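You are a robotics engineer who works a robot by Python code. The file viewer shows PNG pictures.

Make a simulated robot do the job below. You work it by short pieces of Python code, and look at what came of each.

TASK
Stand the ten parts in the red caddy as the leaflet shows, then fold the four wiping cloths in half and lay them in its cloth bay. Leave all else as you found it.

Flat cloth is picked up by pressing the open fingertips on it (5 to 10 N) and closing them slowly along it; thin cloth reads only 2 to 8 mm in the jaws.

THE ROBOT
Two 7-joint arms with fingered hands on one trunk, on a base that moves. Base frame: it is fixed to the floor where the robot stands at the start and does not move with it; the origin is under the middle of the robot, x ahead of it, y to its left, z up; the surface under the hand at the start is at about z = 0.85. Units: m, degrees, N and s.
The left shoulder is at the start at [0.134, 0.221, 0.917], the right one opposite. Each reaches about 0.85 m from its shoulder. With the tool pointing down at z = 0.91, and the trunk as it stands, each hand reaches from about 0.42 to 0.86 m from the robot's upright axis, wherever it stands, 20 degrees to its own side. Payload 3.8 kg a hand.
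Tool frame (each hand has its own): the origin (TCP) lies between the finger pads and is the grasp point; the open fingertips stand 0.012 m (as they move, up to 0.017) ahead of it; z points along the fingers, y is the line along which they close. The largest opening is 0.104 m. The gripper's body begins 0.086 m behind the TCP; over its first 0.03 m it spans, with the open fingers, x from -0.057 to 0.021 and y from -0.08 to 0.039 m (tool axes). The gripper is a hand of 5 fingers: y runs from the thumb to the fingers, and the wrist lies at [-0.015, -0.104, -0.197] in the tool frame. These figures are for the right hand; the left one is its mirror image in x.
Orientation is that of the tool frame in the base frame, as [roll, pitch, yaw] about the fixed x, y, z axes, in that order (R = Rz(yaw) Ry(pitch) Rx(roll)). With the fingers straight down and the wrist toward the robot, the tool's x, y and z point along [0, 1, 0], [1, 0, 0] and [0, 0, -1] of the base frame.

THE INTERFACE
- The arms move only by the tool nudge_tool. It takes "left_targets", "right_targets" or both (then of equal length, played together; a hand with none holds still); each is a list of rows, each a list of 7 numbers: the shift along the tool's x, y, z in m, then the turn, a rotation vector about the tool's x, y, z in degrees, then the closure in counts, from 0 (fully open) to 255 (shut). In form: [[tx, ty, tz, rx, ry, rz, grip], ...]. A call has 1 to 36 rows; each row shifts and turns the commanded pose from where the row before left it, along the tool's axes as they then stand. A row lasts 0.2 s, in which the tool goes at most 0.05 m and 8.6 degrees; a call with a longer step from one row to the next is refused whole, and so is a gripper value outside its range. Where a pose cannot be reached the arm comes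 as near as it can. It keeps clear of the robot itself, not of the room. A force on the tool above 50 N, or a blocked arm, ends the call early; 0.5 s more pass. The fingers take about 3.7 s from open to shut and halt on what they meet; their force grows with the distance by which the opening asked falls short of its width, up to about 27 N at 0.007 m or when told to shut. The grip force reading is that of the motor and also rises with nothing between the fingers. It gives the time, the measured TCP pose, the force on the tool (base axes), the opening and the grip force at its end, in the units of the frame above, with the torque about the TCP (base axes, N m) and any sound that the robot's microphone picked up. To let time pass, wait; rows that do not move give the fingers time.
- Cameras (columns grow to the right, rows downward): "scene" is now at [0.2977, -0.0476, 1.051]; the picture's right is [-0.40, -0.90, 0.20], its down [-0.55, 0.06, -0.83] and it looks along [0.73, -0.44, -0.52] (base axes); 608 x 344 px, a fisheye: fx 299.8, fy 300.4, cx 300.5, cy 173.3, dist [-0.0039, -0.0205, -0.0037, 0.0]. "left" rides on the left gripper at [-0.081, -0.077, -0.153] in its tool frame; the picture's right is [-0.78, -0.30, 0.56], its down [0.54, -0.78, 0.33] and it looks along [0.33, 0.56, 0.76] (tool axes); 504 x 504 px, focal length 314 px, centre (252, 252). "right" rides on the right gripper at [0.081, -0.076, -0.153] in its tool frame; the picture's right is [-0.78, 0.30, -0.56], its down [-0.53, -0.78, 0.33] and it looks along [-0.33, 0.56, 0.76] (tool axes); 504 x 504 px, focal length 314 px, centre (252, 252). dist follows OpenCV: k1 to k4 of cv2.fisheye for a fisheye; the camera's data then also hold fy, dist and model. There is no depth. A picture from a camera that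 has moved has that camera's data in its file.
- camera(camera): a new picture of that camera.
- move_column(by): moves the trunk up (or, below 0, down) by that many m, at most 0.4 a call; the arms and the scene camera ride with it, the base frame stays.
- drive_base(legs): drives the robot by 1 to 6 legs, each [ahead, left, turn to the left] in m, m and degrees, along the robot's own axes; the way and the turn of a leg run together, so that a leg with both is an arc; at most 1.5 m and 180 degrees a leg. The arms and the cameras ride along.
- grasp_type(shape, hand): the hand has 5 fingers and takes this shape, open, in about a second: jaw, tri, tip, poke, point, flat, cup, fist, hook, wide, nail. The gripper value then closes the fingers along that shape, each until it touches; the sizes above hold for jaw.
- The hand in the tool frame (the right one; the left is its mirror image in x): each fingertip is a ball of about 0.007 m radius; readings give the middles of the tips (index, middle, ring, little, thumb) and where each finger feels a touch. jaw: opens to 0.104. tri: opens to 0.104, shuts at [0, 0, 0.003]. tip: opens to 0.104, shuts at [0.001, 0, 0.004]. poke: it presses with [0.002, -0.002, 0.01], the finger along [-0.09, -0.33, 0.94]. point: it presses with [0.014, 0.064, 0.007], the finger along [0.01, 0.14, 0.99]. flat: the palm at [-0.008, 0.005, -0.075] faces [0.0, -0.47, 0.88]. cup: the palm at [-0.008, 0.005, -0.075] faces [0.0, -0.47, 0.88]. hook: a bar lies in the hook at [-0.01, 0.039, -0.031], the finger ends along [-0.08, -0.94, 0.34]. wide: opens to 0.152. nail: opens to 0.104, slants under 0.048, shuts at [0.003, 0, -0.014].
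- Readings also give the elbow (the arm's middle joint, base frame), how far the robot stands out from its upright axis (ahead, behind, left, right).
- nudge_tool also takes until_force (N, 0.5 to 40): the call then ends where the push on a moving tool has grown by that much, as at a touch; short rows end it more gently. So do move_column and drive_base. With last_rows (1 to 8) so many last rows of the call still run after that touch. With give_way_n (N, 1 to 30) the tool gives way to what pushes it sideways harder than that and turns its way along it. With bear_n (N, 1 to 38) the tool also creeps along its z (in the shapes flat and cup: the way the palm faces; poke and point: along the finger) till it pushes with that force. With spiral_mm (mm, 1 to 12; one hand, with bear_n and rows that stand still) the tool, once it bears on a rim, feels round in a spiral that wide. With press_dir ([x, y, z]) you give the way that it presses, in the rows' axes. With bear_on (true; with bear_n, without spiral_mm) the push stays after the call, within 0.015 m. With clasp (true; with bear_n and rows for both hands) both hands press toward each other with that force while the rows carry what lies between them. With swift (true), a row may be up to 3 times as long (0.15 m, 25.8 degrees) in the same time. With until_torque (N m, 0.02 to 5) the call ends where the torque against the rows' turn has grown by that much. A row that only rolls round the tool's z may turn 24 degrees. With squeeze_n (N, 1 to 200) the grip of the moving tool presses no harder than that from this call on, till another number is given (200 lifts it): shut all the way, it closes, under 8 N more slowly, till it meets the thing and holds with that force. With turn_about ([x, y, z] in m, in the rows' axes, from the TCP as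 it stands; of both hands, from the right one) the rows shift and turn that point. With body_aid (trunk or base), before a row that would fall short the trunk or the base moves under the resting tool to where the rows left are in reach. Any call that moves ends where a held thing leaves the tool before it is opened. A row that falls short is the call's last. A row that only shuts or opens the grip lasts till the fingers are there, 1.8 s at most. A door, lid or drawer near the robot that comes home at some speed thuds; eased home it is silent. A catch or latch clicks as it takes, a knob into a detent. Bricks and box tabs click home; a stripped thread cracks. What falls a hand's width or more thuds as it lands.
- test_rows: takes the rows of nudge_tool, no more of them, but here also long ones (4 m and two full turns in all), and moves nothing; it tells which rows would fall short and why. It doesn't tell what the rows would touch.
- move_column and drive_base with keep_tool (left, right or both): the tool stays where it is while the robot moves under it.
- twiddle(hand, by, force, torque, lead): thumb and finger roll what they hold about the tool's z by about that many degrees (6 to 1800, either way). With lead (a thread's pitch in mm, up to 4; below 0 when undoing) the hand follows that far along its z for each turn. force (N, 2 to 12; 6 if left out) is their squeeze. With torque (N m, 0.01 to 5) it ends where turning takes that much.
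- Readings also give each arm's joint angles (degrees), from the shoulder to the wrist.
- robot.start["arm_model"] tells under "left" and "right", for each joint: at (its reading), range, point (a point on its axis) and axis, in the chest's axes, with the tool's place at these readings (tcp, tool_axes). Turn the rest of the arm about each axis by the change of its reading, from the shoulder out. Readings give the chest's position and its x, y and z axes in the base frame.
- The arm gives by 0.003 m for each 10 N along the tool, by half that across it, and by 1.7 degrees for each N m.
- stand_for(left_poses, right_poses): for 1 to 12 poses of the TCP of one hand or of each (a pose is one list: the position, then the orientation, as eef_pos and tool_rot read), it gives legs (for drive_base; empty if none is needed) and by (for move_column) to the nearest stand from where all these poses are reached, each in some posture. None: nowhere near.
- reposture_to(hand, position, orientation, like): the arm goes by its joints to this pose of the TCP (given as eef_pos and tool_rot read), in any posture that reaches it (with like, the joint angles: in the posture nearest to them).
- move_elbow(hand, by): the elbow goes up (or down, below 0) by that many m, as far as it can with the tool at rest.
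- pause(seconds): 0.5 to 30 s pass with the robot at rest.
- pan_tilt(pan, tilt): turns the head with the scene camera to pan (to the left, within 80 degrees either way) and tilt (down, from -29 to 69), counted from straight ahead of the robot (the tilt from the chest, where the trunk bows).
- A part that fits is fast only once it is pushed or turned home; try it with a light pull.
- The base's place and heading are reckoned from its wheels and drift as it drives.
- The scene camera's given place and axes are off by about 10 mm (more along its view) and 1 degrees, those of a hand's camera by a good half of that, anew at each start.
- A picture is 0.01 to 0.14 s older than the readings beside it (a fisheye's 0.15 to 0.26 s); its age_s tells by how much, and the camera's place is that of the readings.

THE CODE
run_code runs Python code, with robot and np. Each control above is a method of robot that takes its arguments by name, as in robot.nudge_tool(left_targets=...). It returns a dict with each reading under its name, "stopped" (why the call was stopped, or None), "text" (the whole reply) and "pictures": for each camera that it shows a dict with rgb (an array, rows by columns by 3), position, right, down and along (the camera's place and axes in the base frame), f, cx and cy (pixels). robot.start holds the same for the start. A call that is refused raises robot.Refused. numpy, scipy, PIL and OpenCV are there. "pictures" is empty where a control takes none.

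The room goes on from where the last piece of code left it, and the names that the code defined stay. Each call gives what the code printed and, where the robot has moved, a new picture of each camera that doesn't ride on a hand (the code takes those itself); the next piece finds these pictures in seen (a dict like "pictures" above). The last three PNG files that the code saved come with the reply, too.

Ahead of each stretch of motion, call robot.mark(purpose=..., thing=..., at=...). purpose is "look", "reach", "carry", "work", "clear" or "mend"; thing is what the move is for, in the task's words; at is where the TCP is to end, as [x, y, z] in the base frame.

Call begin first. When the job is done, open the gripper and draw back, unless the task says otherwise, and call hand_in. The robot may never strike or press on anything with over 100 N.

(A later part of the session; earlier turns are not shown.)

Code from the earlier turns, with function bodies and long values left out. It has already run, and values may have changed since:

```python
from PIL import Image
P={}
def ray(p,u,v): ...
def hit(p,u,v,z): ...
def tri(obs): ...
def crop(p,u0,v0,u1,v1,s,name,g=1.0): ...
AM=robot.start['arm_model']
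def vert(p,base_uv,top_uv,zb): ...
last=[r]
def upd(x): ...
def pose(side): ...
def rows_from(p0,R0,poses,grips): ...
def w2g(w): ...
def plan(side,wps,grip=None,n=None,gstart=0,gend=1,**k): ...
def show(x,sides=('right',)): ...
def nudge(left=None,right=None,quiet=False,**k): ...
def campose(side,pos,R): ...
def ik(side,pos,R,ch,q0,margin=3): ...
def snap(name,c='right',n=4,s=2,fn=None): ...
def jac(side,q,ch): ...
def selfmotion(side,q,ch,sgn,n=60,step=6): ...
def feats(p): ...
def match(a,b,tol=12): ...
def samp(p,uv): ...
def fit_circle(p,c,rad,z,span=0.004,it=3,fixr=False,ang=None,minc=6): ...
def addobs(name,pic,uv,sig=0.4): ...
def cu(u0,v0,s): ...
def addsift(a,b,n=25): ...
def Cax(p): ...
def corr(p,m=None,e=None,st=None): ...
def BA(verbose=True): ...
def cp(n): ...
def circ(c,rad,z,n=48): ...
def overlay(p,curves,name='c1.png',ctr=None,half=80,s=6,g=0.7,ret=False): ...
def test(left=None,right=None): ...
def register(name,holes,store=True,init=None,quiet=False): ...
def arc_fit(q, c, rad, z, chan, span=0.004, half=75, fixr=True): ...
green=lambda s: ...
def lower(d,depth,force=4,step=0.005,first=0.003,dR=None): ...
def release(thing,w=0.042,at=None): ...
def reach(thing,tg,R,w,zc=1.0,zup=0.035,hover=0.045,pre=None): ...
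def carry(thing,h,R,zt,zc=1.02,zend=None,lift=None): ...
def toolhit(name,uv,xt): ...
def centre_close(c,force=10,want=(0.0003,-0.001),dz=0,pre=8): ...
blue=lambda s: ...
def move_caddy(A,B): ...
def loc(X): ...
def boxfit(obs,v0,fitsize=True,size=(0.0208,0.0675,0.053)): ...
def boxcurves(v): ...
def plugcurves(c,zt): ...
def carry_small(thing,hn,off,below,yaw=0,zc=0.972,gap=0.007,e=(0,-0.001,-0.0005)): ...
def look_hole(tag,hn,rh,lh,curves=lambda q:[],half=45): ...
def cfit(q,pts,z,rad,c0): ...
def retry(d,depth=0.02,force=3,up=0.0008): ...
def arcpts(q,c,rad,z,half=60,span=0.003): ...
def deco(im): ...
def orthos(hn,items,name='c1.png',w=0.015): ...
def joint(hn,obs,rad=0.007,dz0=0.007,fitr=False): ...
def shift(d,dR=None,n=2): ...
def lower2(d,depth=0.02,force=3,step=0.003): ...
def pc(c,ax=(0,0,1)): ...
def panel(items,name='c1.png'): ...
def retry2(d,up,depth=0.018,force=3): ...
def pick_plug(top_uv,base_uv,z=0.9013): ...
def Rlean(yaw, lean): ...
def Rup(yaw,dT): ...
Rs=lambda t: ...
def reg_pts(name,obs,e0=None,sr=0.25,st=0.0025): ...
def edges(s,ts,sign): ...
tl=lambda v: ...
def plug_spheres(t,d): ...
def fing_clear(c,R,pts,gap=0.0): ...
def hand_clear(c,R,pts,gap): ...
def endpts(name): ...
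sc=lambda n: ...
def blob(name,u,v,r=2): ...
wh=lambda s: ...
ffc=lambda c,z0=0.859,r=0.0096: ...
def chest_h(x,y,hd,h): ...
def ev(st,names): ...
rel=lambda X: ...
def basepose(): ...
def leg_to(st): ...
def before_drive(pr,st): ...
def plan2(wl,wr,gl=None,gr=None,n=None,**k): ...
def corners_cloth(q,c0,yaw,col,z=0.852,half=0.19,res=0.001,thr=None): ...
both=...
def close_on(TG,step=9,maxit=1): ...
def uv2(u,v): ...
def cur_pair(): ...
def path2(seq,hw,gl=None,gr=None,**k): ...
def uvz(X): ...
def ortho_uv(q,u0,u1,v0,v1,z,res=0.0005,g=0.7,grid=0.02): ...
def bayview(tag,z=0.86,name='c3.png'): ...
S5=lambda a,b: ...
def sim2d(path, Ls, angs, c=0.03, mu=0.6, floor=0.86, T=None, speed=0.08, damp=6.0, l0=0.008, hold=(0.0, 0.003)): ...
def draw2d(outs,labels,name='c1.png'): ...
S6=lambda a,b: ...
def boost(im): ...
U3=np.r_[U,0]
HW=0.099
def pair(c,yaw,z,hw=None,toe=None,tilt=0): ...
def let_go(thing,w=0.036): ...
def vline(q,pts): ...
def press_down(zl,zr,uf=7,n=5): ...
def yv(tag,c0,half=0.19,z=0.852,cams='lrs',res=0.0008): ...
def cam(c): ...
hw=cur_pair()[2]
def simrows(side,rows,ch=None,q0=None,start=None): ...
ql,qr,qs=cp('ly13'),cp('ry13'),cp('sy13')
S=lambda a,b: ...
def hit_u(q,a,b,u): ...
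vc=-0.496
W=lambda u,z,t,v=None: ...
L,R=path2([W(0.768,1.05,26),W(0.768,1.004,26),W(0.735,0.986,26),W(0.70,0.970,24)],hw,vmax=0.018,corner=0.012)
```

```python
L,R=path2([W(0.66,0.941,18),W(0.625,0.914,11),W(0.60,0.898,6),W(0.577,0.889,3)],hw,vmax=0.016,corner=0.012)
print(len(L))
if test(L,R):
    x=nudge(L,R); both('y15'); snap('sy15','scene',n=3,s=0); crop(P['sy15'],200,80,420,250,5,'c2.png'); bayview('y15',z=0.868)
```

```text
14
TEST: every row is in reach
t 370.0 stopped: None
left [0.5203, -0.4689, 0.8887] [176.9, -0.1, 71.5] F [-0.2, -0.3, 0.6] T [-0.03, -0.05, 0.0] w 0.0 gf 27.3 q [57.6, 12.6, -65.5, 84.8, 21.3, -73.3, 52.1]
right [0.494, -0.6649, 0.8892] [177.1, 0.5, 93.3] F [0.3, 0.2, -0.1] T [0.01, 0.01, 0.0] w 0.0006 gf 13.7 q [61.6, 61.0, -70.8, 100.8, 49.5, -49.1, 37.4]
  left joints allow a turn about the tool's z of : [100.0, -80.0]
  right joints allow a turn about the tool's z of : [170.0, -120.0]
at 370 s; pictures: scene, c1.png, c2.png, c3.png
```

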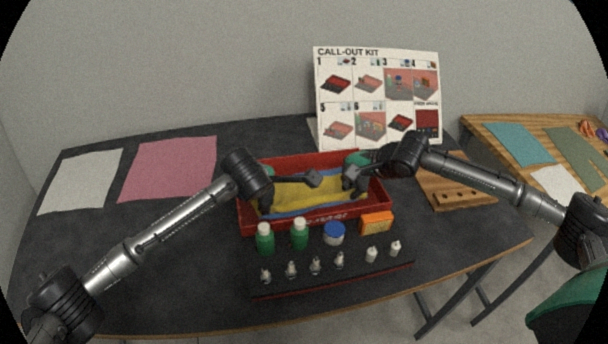

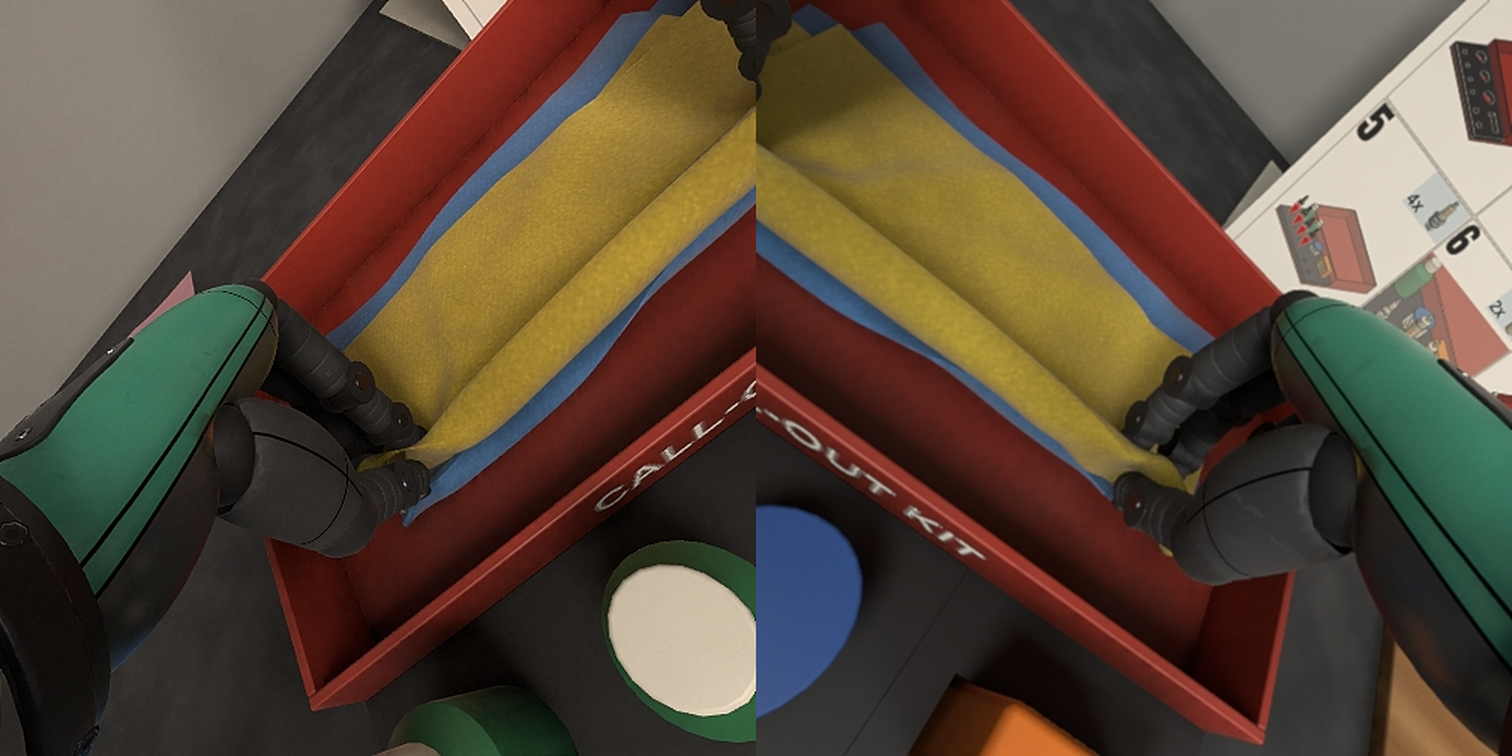

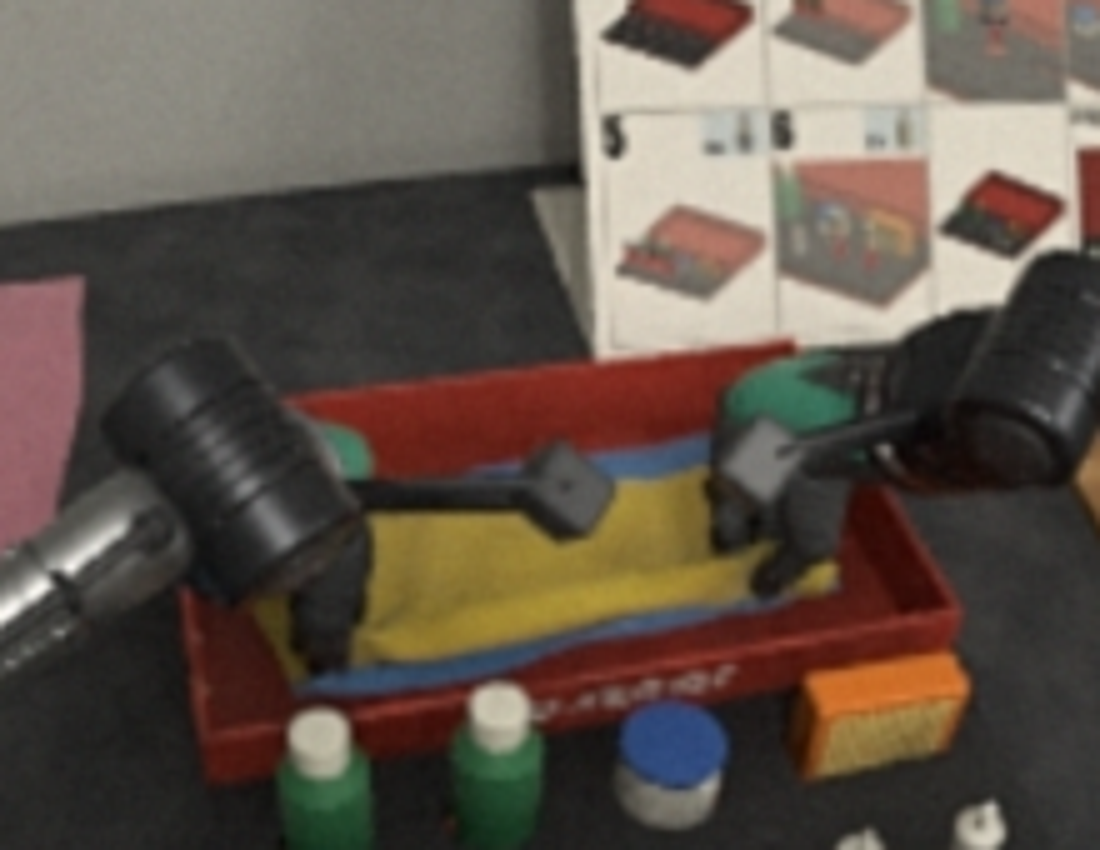

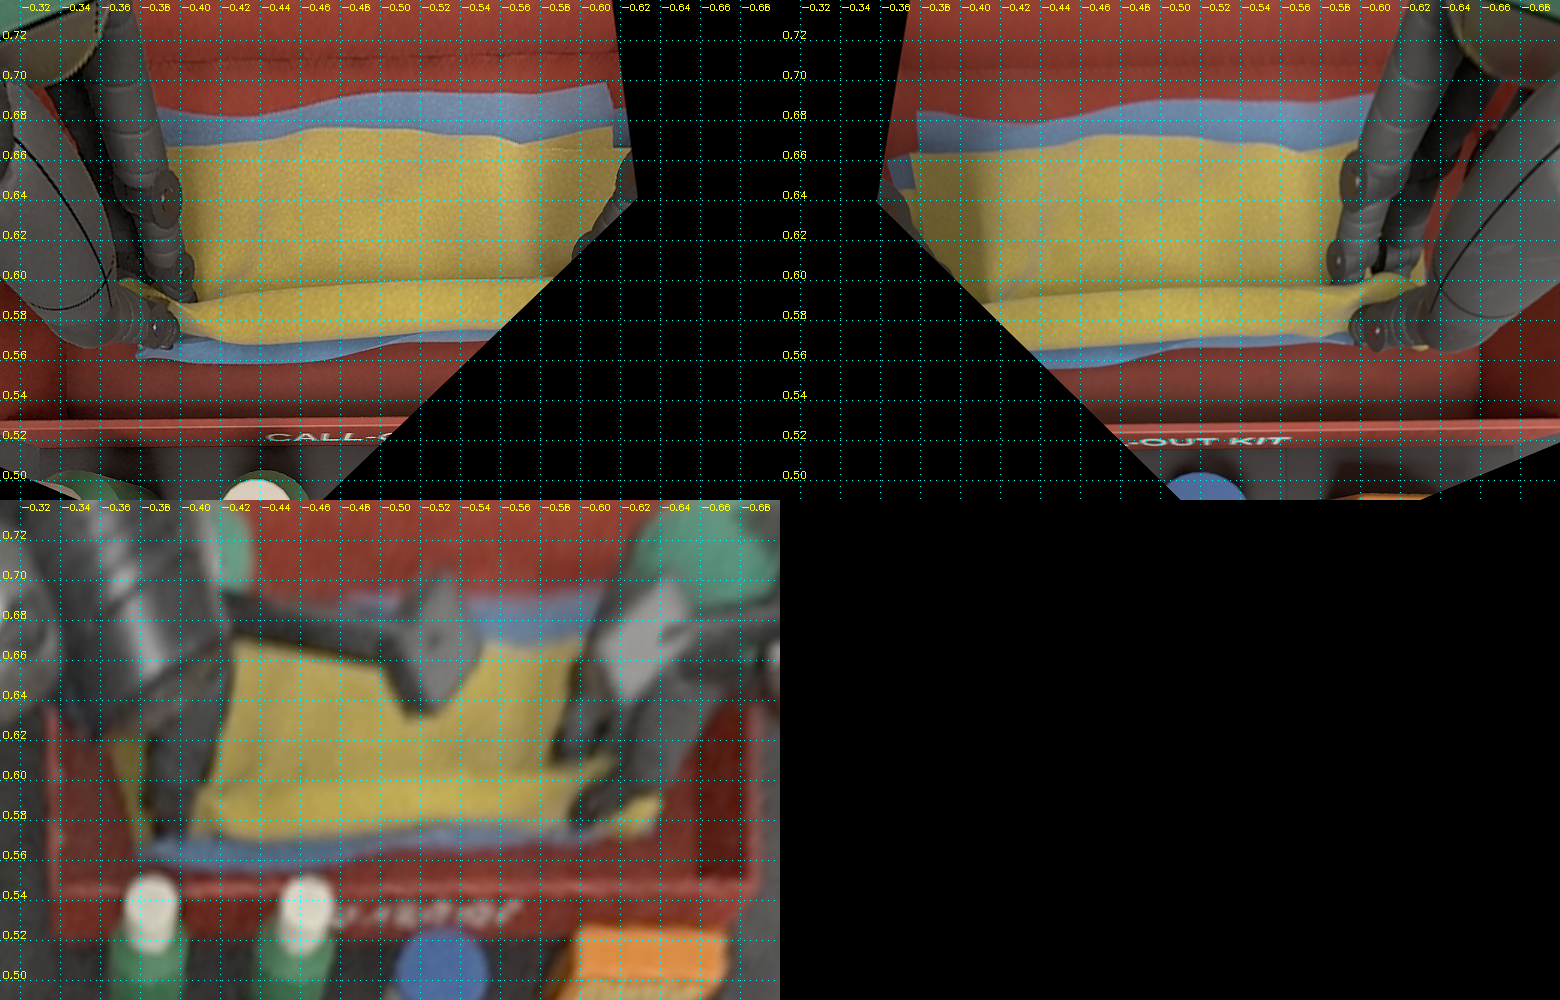

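```python
def let_go2(thing,w=0.036,back=0.007,top=0.06):
    rw={}
    robot.mark(purpose='clear',thing=thing,at=(pose('right')[0]+[0,0,top]).tolist())
    for s in ('left','right'):
        p0,R0=pose(s); dz=np.array([0,0,0,0.001,0.003,0.007,0.014,0.026,0.042,0.06])*np.r_[np.ones(8),(0.026+(top-0.026)*0.5)/0.042,top/0.06]; ws=[0.006,0.012,0.018,0.024,0.03,w,w,w,w,w]
        du=np.array([0,0.15,0.3,0.5,0.7,0.9,1,1,1,1])*back
        rw[s]=rows_from(p0,R0,[(p0+[0,0,z]-U3*d,R0) for z,d in zip(dz,du)],[w2g(v) for v in ws])
    return nudge(rw['left'],rw['right'])
x=let_go2('yellow wiping cloth',top=0.07)
both('y16'); snap('sy16','scene',n=3,s=0); crop(P['sy16'],200,80,420,250,5,'c2.png'); bayview('y16',z=0.87)
```

```text
t 373.4 stopped: None
left [0.5122, -0.4688, 0.9591] [176.9, -0.1, 71.5] F [-0.1, 0.0, -0.3] T [-0.02, -0.02, -0.01] w 0.0322 gf 0.1 q [62.6, 13.0, -62.5, 90.8, 25.9, -82.3, 51.2]
right [0.4873, -0.6639, 0.96] [177.1, 0.4, 93.4] F [0.2, -0.2, -0.3] T [0.03, 0.01, 0.0] w 0.0356 gf 0.2 q [68.6, 64.5, -69.0, 106.5, 56.5, -56.6, 35.7]
  left joints allow a turn about the tool's z of : [110.0, -90.0]
  right joints allow a turn about the tool's z of : [160.0, -170.0]
at 373 s; pictures: scene, c1.png, c2.png, c3.png
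```

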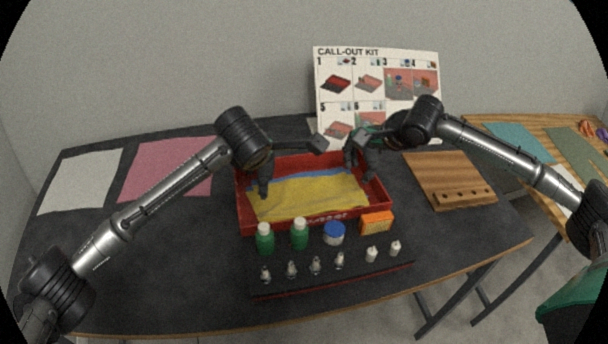

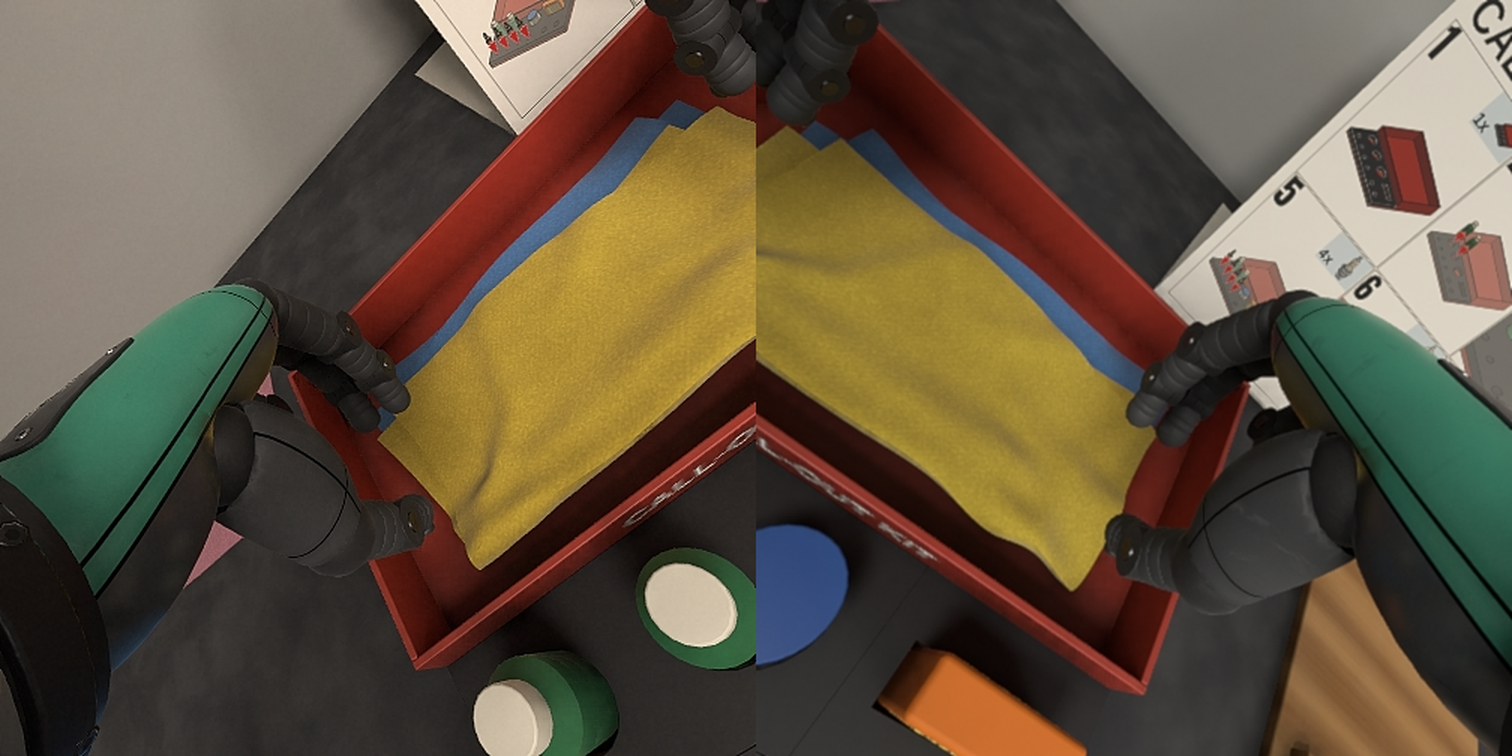

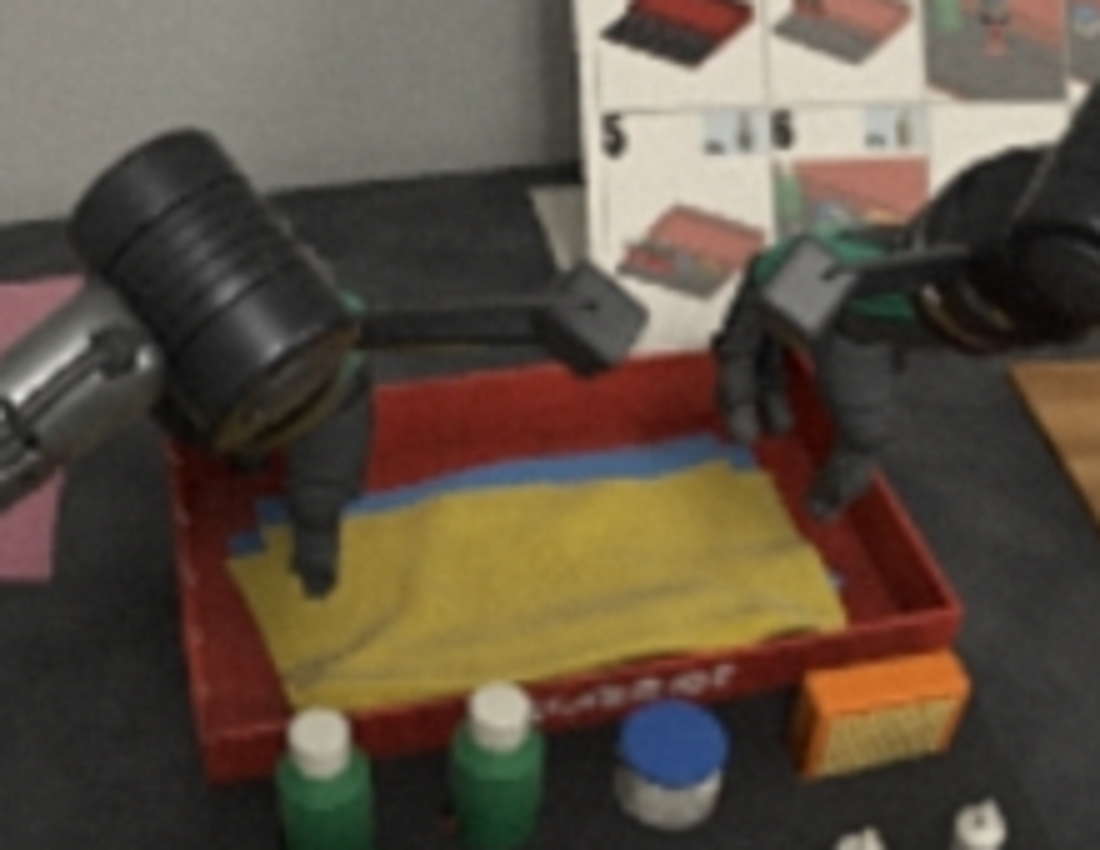

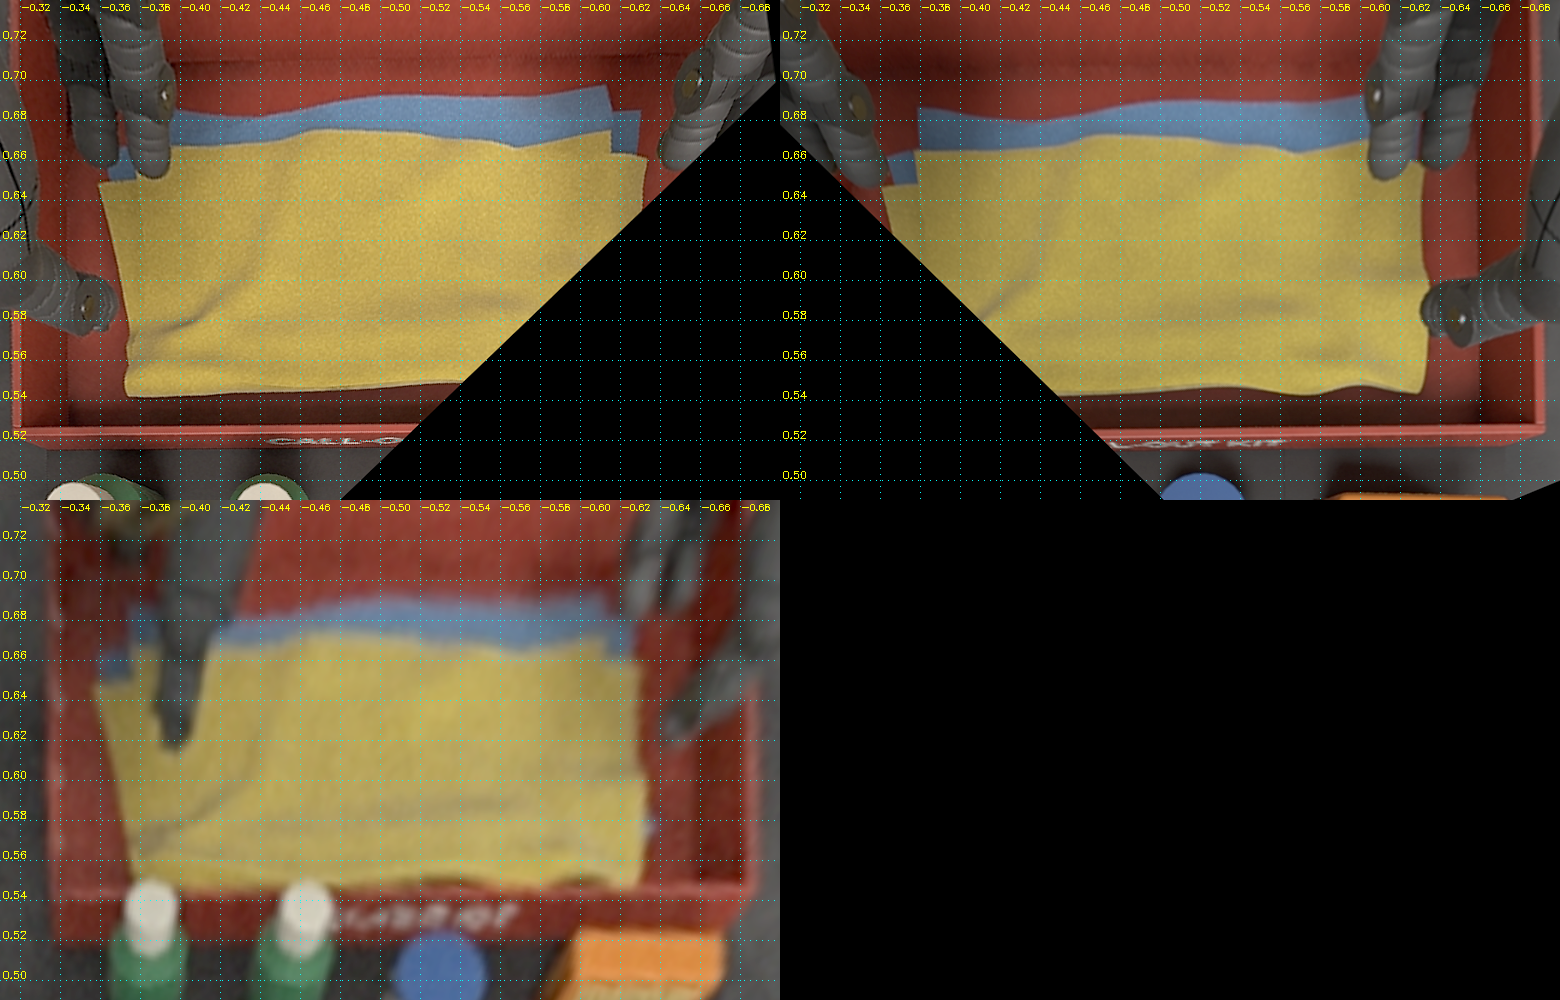

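```python
for nm,c0,col,yw in (('pink',(0.783,-0.256),'pink',-11),('white',(0.82,0.05),'wh',-7)):
    for t in ('sy1','sy4','sy10','sy15','sy16'):
        if t in P:
            try: print(nm,t,{k:v.tolist() for k,v in corners_cloth(cp(t),c0,yw,col)[0].items()})
            except Exception as e: print(nm,t,e)
for t in ('ly0','ry0','ly12','ry12'):
    print('white',t,{k:v.tolist() for k,v in corners_cloth(cp(t),(0.82,0.05),-7,'wh',thr=85)[0].items()})
print(last[0]['chest position'],last[0]['trunk travel left (down, up)'],basepose())
def evalstand(u,v,hd,h,seqs,verbose=False,q0=None):
    xy=uv2(u,v); ch=chest_h(xy[0],xy[1],hd,h); worst=0; info={}
    for s in ('left','right'):
        q=np.array(last[0][s+'_joint angles']) if q0 is None else np.array(q0[s]); rg=np.array(AM[s]['range']); qs=[]
        for pr in seqs:
            q,e,a=ik(s,pr[s][0],pr[s][1],ch,q); worst=max(worst,e*1000,a); qs.append(q)
            if verbose: print(s,uvz(pr[s][0]).round(3),q.round(0),round(e*1000,1),round(a,1))
        qs=np.array(qs); info[s]=(np.minimum(qs-rg[:,0],rg[:,1]-qs).min().round(0),qs[:,3].min().round(0),qs[:,1].min().round(0),qs[:,1].max().round(0))
    return round(worst,1),info
cpk=np.array([0.783,-0.256])
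Wp=lambda u,z,t:pair(uv2(u,-0.497),-7.5,z,tilt=t)
seqP=[pair(cpk,-11,0.95,tilt=10),pair(cpk,-11,0.858,tilt=0.5),pair(cpk-U3[:2]*0.03,-11,0.858,tilt=0.5),pair(cpk-U3[:2]*0.035,-10,0.93,tilt=8),pair(cpk-U3[:2]*0.04,-9,1.02,tilt=20),Wp(0.768,1.03,26),Wp(0.768,1.0,26),Wp(0.70,0.97,24),Wp(0.625,0.92,11),Wp(0.585,0.895,3),Wp(0.58,0.965,3)]
for h in (0.12,0.15,0.18):
    for v in (-0.24,-0.28,-0.32):
        print(h,v,evalstand(0.065,v,-7.5,h,seqP))
```

```text
pink sy4 {'BL': [0.947, -0.16], 'BR': [0.89, -0.414], 'FL': [0.679, -0.103], 'FR': [0.629, -0.358]}
pink sy15 {'BL': [0.945, -0.146], 'BR': [0.897, -0.404], 'FL': [0.674, -0.102], 'FR': [0.665, -0.355]}
pink sy16 {'BL': [0.949, -0.15], 'BR': [0.897, -0.404], 'FL': [0.679, -0.099], 'FR': [0.673, -0.157]}
white sy4 {'BL': [0.975, 0.163], 'BR': [0.941, -0.095], 'FL': [0.711, 0.196], 'FR': [0.677, -0.061]}
white sy15 {'BL': [0.974, 0.173], 'BR': [0.943, -0.085], 'FL': [0.711, 0.204], 'FR': [0.676, -0.055]}
white sy16 {'BL': [0.975, 0.174], 'BR': [0.942, -0.087], 'FL': [0.71, 0.203], 'FR': [0.676, -0.055]}
white ly0 {'BL': [0.967, 0.16], 'BR': [0.939, -0.099], 'FL': [0.712, 0.167], 'FR': [0.677, -0.062]}
white ry0 {'BL': [0.959, 0.161], 'BR': [0.928, -0.094], 'FL': [0.703, 0.196], 'FR': [0.671, -0.059]}
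white ly12 {'BL': [0.968, 0.158], 'BR': [0.939, -0.101], 'FL': [0.707, 0.195], 'FR': [0.677, -0.064]}
white ry12 {'BL': [0.964, 0.162], 'BR': [0.931, -0.095], 'FL': [0.705, 0.197], 'FR': [0.673, -0.06]}
[-0.0361, -0.3442, 1.2137] [-0.285, 0.171] [-0.0281 -0.3454 -7.4   ]
0.12 -0.24 (np.float64(0.0), {'left': (np.float64(7.0), np.float64(61.0), np.float64(-10.0), np.float64(36.0)), 'right': (np.float64(25.0), np.float64(55.0), np.float64(9.0), np.float64(93.0))})
0.12 -0.28 (np.float64(0.0), {'left': (np.float64(5.0), np.float64(60.0), np.float64(-3.0), np.float64(40.0)), 'right': (np.float64(21.0), np.float64(48.0), np.float64(2.0), np.float64(88.0))})
0.12 -0.32 (np.float64(0.0), {'left': (np.float64(3.0), np.float64(58.0), np.float64(3.0), np.float64(43.0)), 'right': (np.float64(16.0), np.float64(36.0), np.float64(-7.0), np.float64(83.0))})
0.15 -0.24 (np.float64(0.0), {'left': (np.float64(11.0), np.float64(55.0), np.float64(-10.0), np.float64(37.0)), 'right': (np.float64(27.0), np.float64(48.0), np.float64(6.0), np.float64(90.0))})
0.15 -0.28 (np.float64(0.0), {'left': (np.float64(9.0), np.float64(54.0), np.float64(-3.0), np.float64(41.0)), 'right': (np.float64(21.0), np.float64(39.0), np.float64(-2.0), np.float64(86.0))})
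0.15 -0.32 (np.float64(0.0), {'left': (np.float64(7.0), np.float64(51.0), np.float64(3.0), np.float64(44.0)), 'right': (np.float64(9.0), np.float64(23.0), np.float64(-14.0), np.float64(82.0))})
0.18 -0.24 (np.float64(0.0), {'left': (np.float64(13.0), np.float64(46.0), np.float64(-10.0), np.float64(37.0)), 'right': (np.float64(25.0), np.float64(38.0), np.float64(2.0), np.float64(88.0))})
0.18 -0.28 (np.float64(0.0), {'left': (np.float64(13.0), np.float64(45.0), np.float64(-4.0), np.float64(40.0)), 'right': (np.float64(14.0), np.float64(25.0), np.float64(-9.0), np.float64(85.0))})
0.18 -0.32 (np.float64(6.0), {'left': (np.float64(12.0), np.float64(42.0), np.float64(2.0), np.float64(43.0)), 'right': (np.float64(4.0), np.float64(11.0), np.float64(-19.0), np.float64(80.0))})
at 373 s; pictures: none, as the robot has not moved
```

```python
stP=np.r_[uv2(0.064,-0.275),-7.5]; lg=leg_to(stP); print(stP,lg)
robot.mark(purpose='reach',thing='pink wiping cloth',at=pair(cpk,-11,0.862)['right'][0].tolist())
x=upd(robot.drive_base(legs=[lg])); show(x,('left','right')); print(basepose(),x['stands out'])
g65=w2g(0.066)
c0=cur_pair()[0]
cH=cpk-U3[:2]*0.015
L,R=path2([(c0[:2]+(cH-c0[:2])*0.3,-8.5,1.0,8),(cH,-11,1.02,17)],HW,gl=g65,gr=g65,vmax=0.036)
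print(len(L)); print(simrows('left',L)[-1].round(0),simrows('right',R)[-1].round(0))
ok=test(L,R)
```

```text
[ 0.0276 -0.281  -7.5   ] [0.0468378936538974, 0.0710719944143452, -0.09999999999999964]
t 375.1 stopped: None
left [0.5671, -0.4053, 0.9593] [176.9, -0.2, 71.4] F [-0.3, 0.4, -0.3] T [-0.08, -0.04, -0.02] w 0.0322 gf 0.1 q [62.7, 13.0, -62.4, 90.7, 25.9, -82.2, 51.1]
right [0.5413, -0.6003, 0.9599] [177.0, 0.4, 93.3] F [0.0, 0.1, 0.0] T [-0.02, 0.0, -0.03] w 0.0356 gf 0.1 q [68.6, 64.5, -68.9, 106.5, 56.5, -56.6, 35.7]
[ 0.0271 -0.2818 -7.3   ] [0.62, 0.36, 0.34, 0.55]
14
[ 69.  31. -47.  62.  53. -49.   5.   0.   0.] [ 83.   6. -73.  53.  34. -54.  49.   0.   0.]
TEST: every row is in reach
at 375 s; pictures: scene
```

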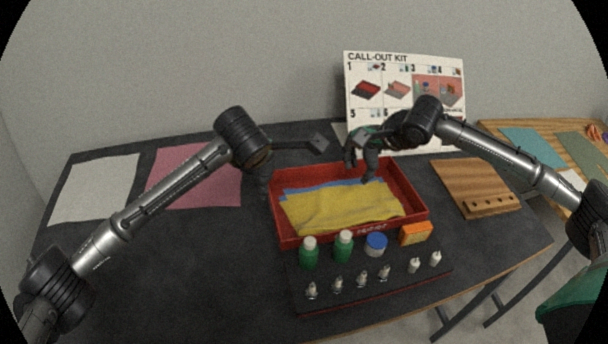

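```python
x=nudge(L,R)
both('p0'); snap('sp0','scene',n=3,s=0)
for t in ('lp0','rp0','sp0'):
    print(t,{k:v.tolist() for k,v in corners_cloth(cp(t),cpk,-11,'pink')[0].items()})
Image.fromarray(yv('p0',cpk)).save('c2.png')
```

```text
t 378.2 stopped: None
left [0.7877, -0.1554, 1.0196] [163.0, 0.1, 68.1] F [0.3, 0.3, -0.3] T [-0.04, 0.01, -0.05] w 0.0678 gf 0.1 q [68.9, 31.2, -46.1, 62.2, 52.1, -49.9, 4.8]
right [0.7503, -0.3502, 1.0194] [163.4, 0.0, 90.2] F [-0.2, -0.1, -0.2] T [-0.01, -0.05, -0.02] w 0.0644 gf 0.1 q [82.5, 5.5, -72.5, 52.8, 34.0, -54.2, 47.5]
  left joints allow a turn about the tool's z of : [40.0, -90.0]
  right joints allow a turn about the tool's z of : [40.0, -50.0]
lp0 {'BL': [0.938, -0.153], 'BR': [0.888, -0.41], 'FL': [0.72, -0.11], 'FR': [0.841, -0.401]}
rp0 {'BL': [0.931, -0.151], 'BR': [0.881, -0.405], 'FL': [0.86, -0.151], 'FR': [0.674, -0.364]}
sp0 {'BL': [0.945, -0.152], 'BR': [0.894, -0.404], 'FL': [0.678, -0.098], 'FR': [0.627, -0.355]}
at 378 s; pictures: scene, c1.png, c2.png
```

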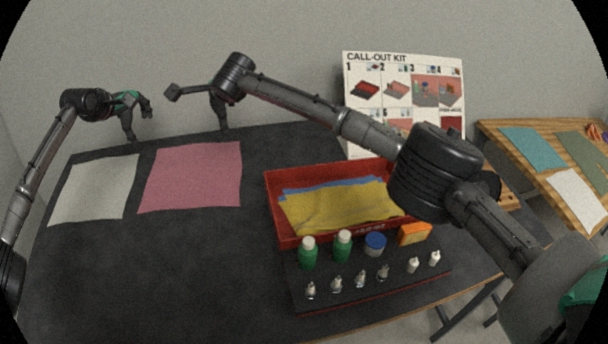

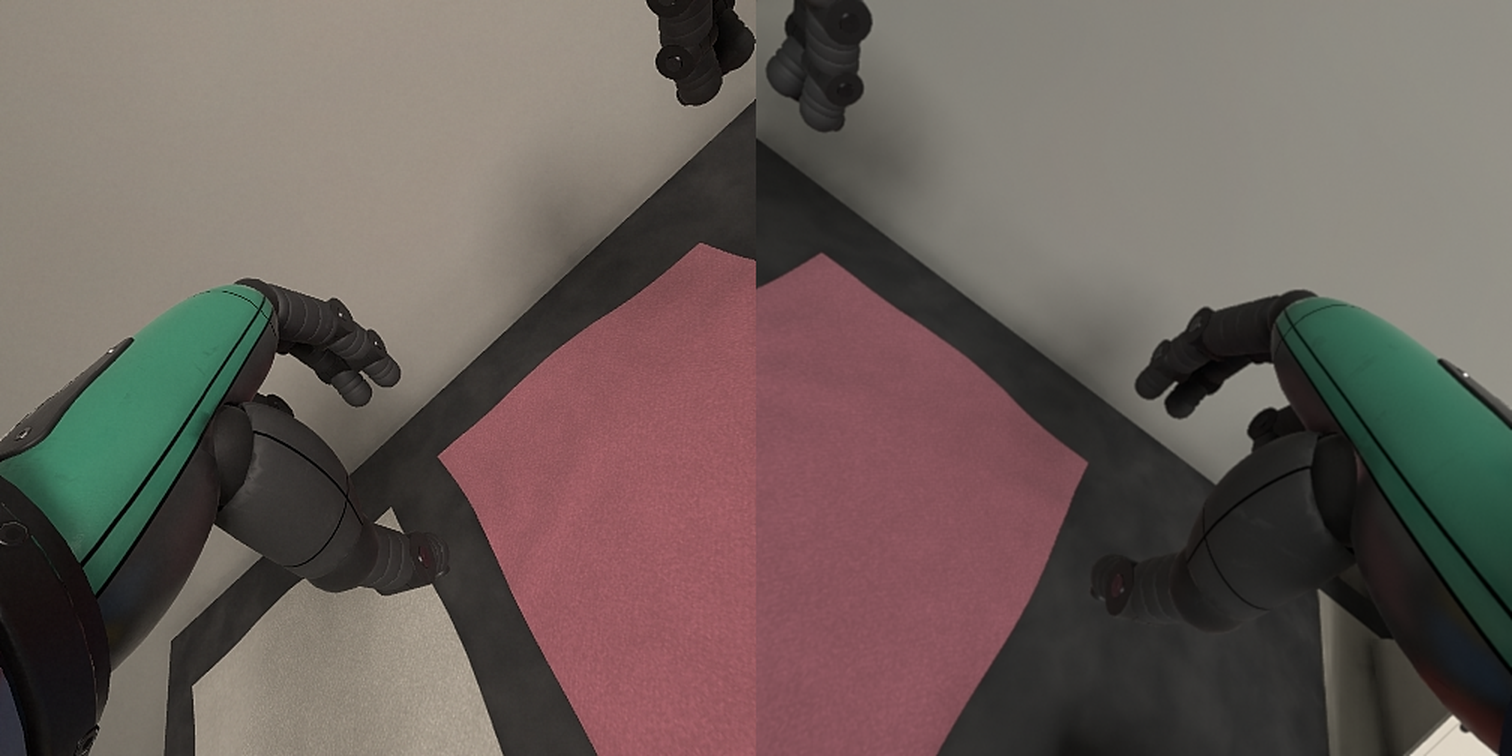

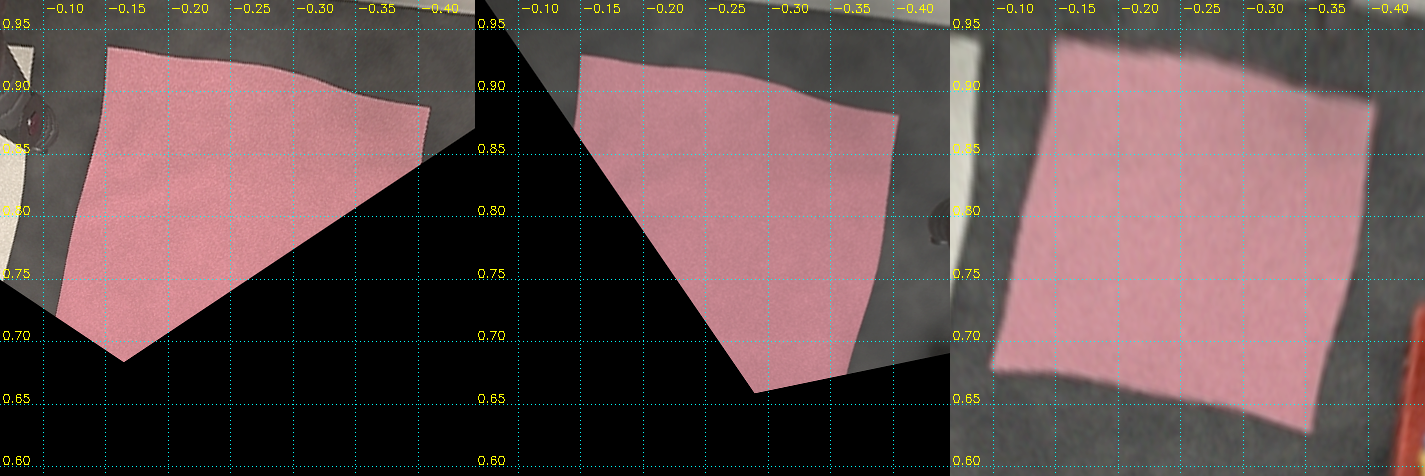

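```python
x=upd(robot.move_column(by=-0.11)); show(x,('left','right')); print(x['chest position'],x['stands out'],x['trunk travel left (down, up)'])
cpk=np.array([0.7815,-0.256]); ypk=-12.0
pr=pair(cpk,ypk,0.874,hw=0.103,tilt=0.3); pr['left']=pair(cpk,ypk,0.876,hw=0.103,tilt=1.2)['left']
L,R=plan2([pr['left']],[pr['right']],vmax=0.02,wmax=5)
print(len(L)); print(simrows('left',L)[-1].round(0),simrows('right',R)[-1].round(0))
if test(L,R):
    x=nudge(L,R); both('p1'); snap('sp1','scene',n=3,s=0); Image.fromarray(yv('p1',cpk)).save('c2.png')
    for t in ('lp1','rp1','sp1'): print(t,{k:v.tolist() for k,v in corners_cloth(cp(t),cpk,-11,'pink')[0].items()})
```

```text
t 380.3 stopped: the arm was blocked (right forearm on something outside, ahead, 0.92 m up); the commanded pose is now the measured one
left [0.7876, -0.1546, 0.908] [163.3, 0.2, 68.3] F [0.6, -0.2, -0.5] T [0.02, 0.01, -0.01] w 0.0678 gf 0.0 q [63.6, 28.6, -27.6, 75.5, 40.6, -60.4, 3.3]
right [0.7513, -0.3522, 0.9097] [163.2, 0.1, 89.8] F [-0.1, -0.1, -0.2] T [-0.01, -0.03, -0.02] w 0.0644 gf 0.2 q [71.1, 1.2, -42.8, 67.5, 9.8, -67.3, 35.0]
  the right forearm leant on something, up to 22 N : 
  stops so far : 1
[0.0544, -0.2837, 1.1024] [0.8, 0.36, 0.42, 0.33] [-0.177, 0.28]
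6
[ 78.  19. -32.  49.  43. -68.  -6.   0.   0.] [ 83.  -9. -39.  37.  19. -68.  25.   0.   0.]
TEST: every row is in reach
t 382.5 stopped: None
left [0.8024, -0.1556, 0.8755] [178.8, 0.2, 67.0] F [0.0, 0.0, -0.5] T [-0.02, -0.02, 0.0] w 0.0678 gf 0.1 q [77.4, 19.8, -32.4, 49.7, 43.0, -68.2, -5.8]
right [0.7599, -0.3582, 0.8734] [179.4, -0.2, 89.1] F [0.0, -0.2, -0.3] T [0.02, -0.01, 0.0] w 0.0644 gf 0.1 q [84.3, -5.6, -46.8, 39.2, 26.6, -67.5, 28.4]
  left joints allow a turn about the tool's z of : [20.0, -70.0]
  right joints allow a turn about the tool's z of : [20.0, -30.0]
  stops so far : 1
lp1 {'BL': [0.9275, -0.191], 'BR': [0.8885, -0.399], 'FL': [0.7135, -0.108], 'FR': [0.8115, -0.387]}
rp1 {'BL': [0.9225, -0.165], 'BR': [0.8805, -0.383], 'FL': [0.6515, -0.284], 'FR': [0.6645, -0.361]}
sp1 {'BL': [0.9405, -0.17], 'BR': [0.8895, -0.396], 'FL': [0.6755, -0.1], 'FR': [0.6235, -0.355]}
at 383 s; pictures: scene, c1.png, c2.png
```

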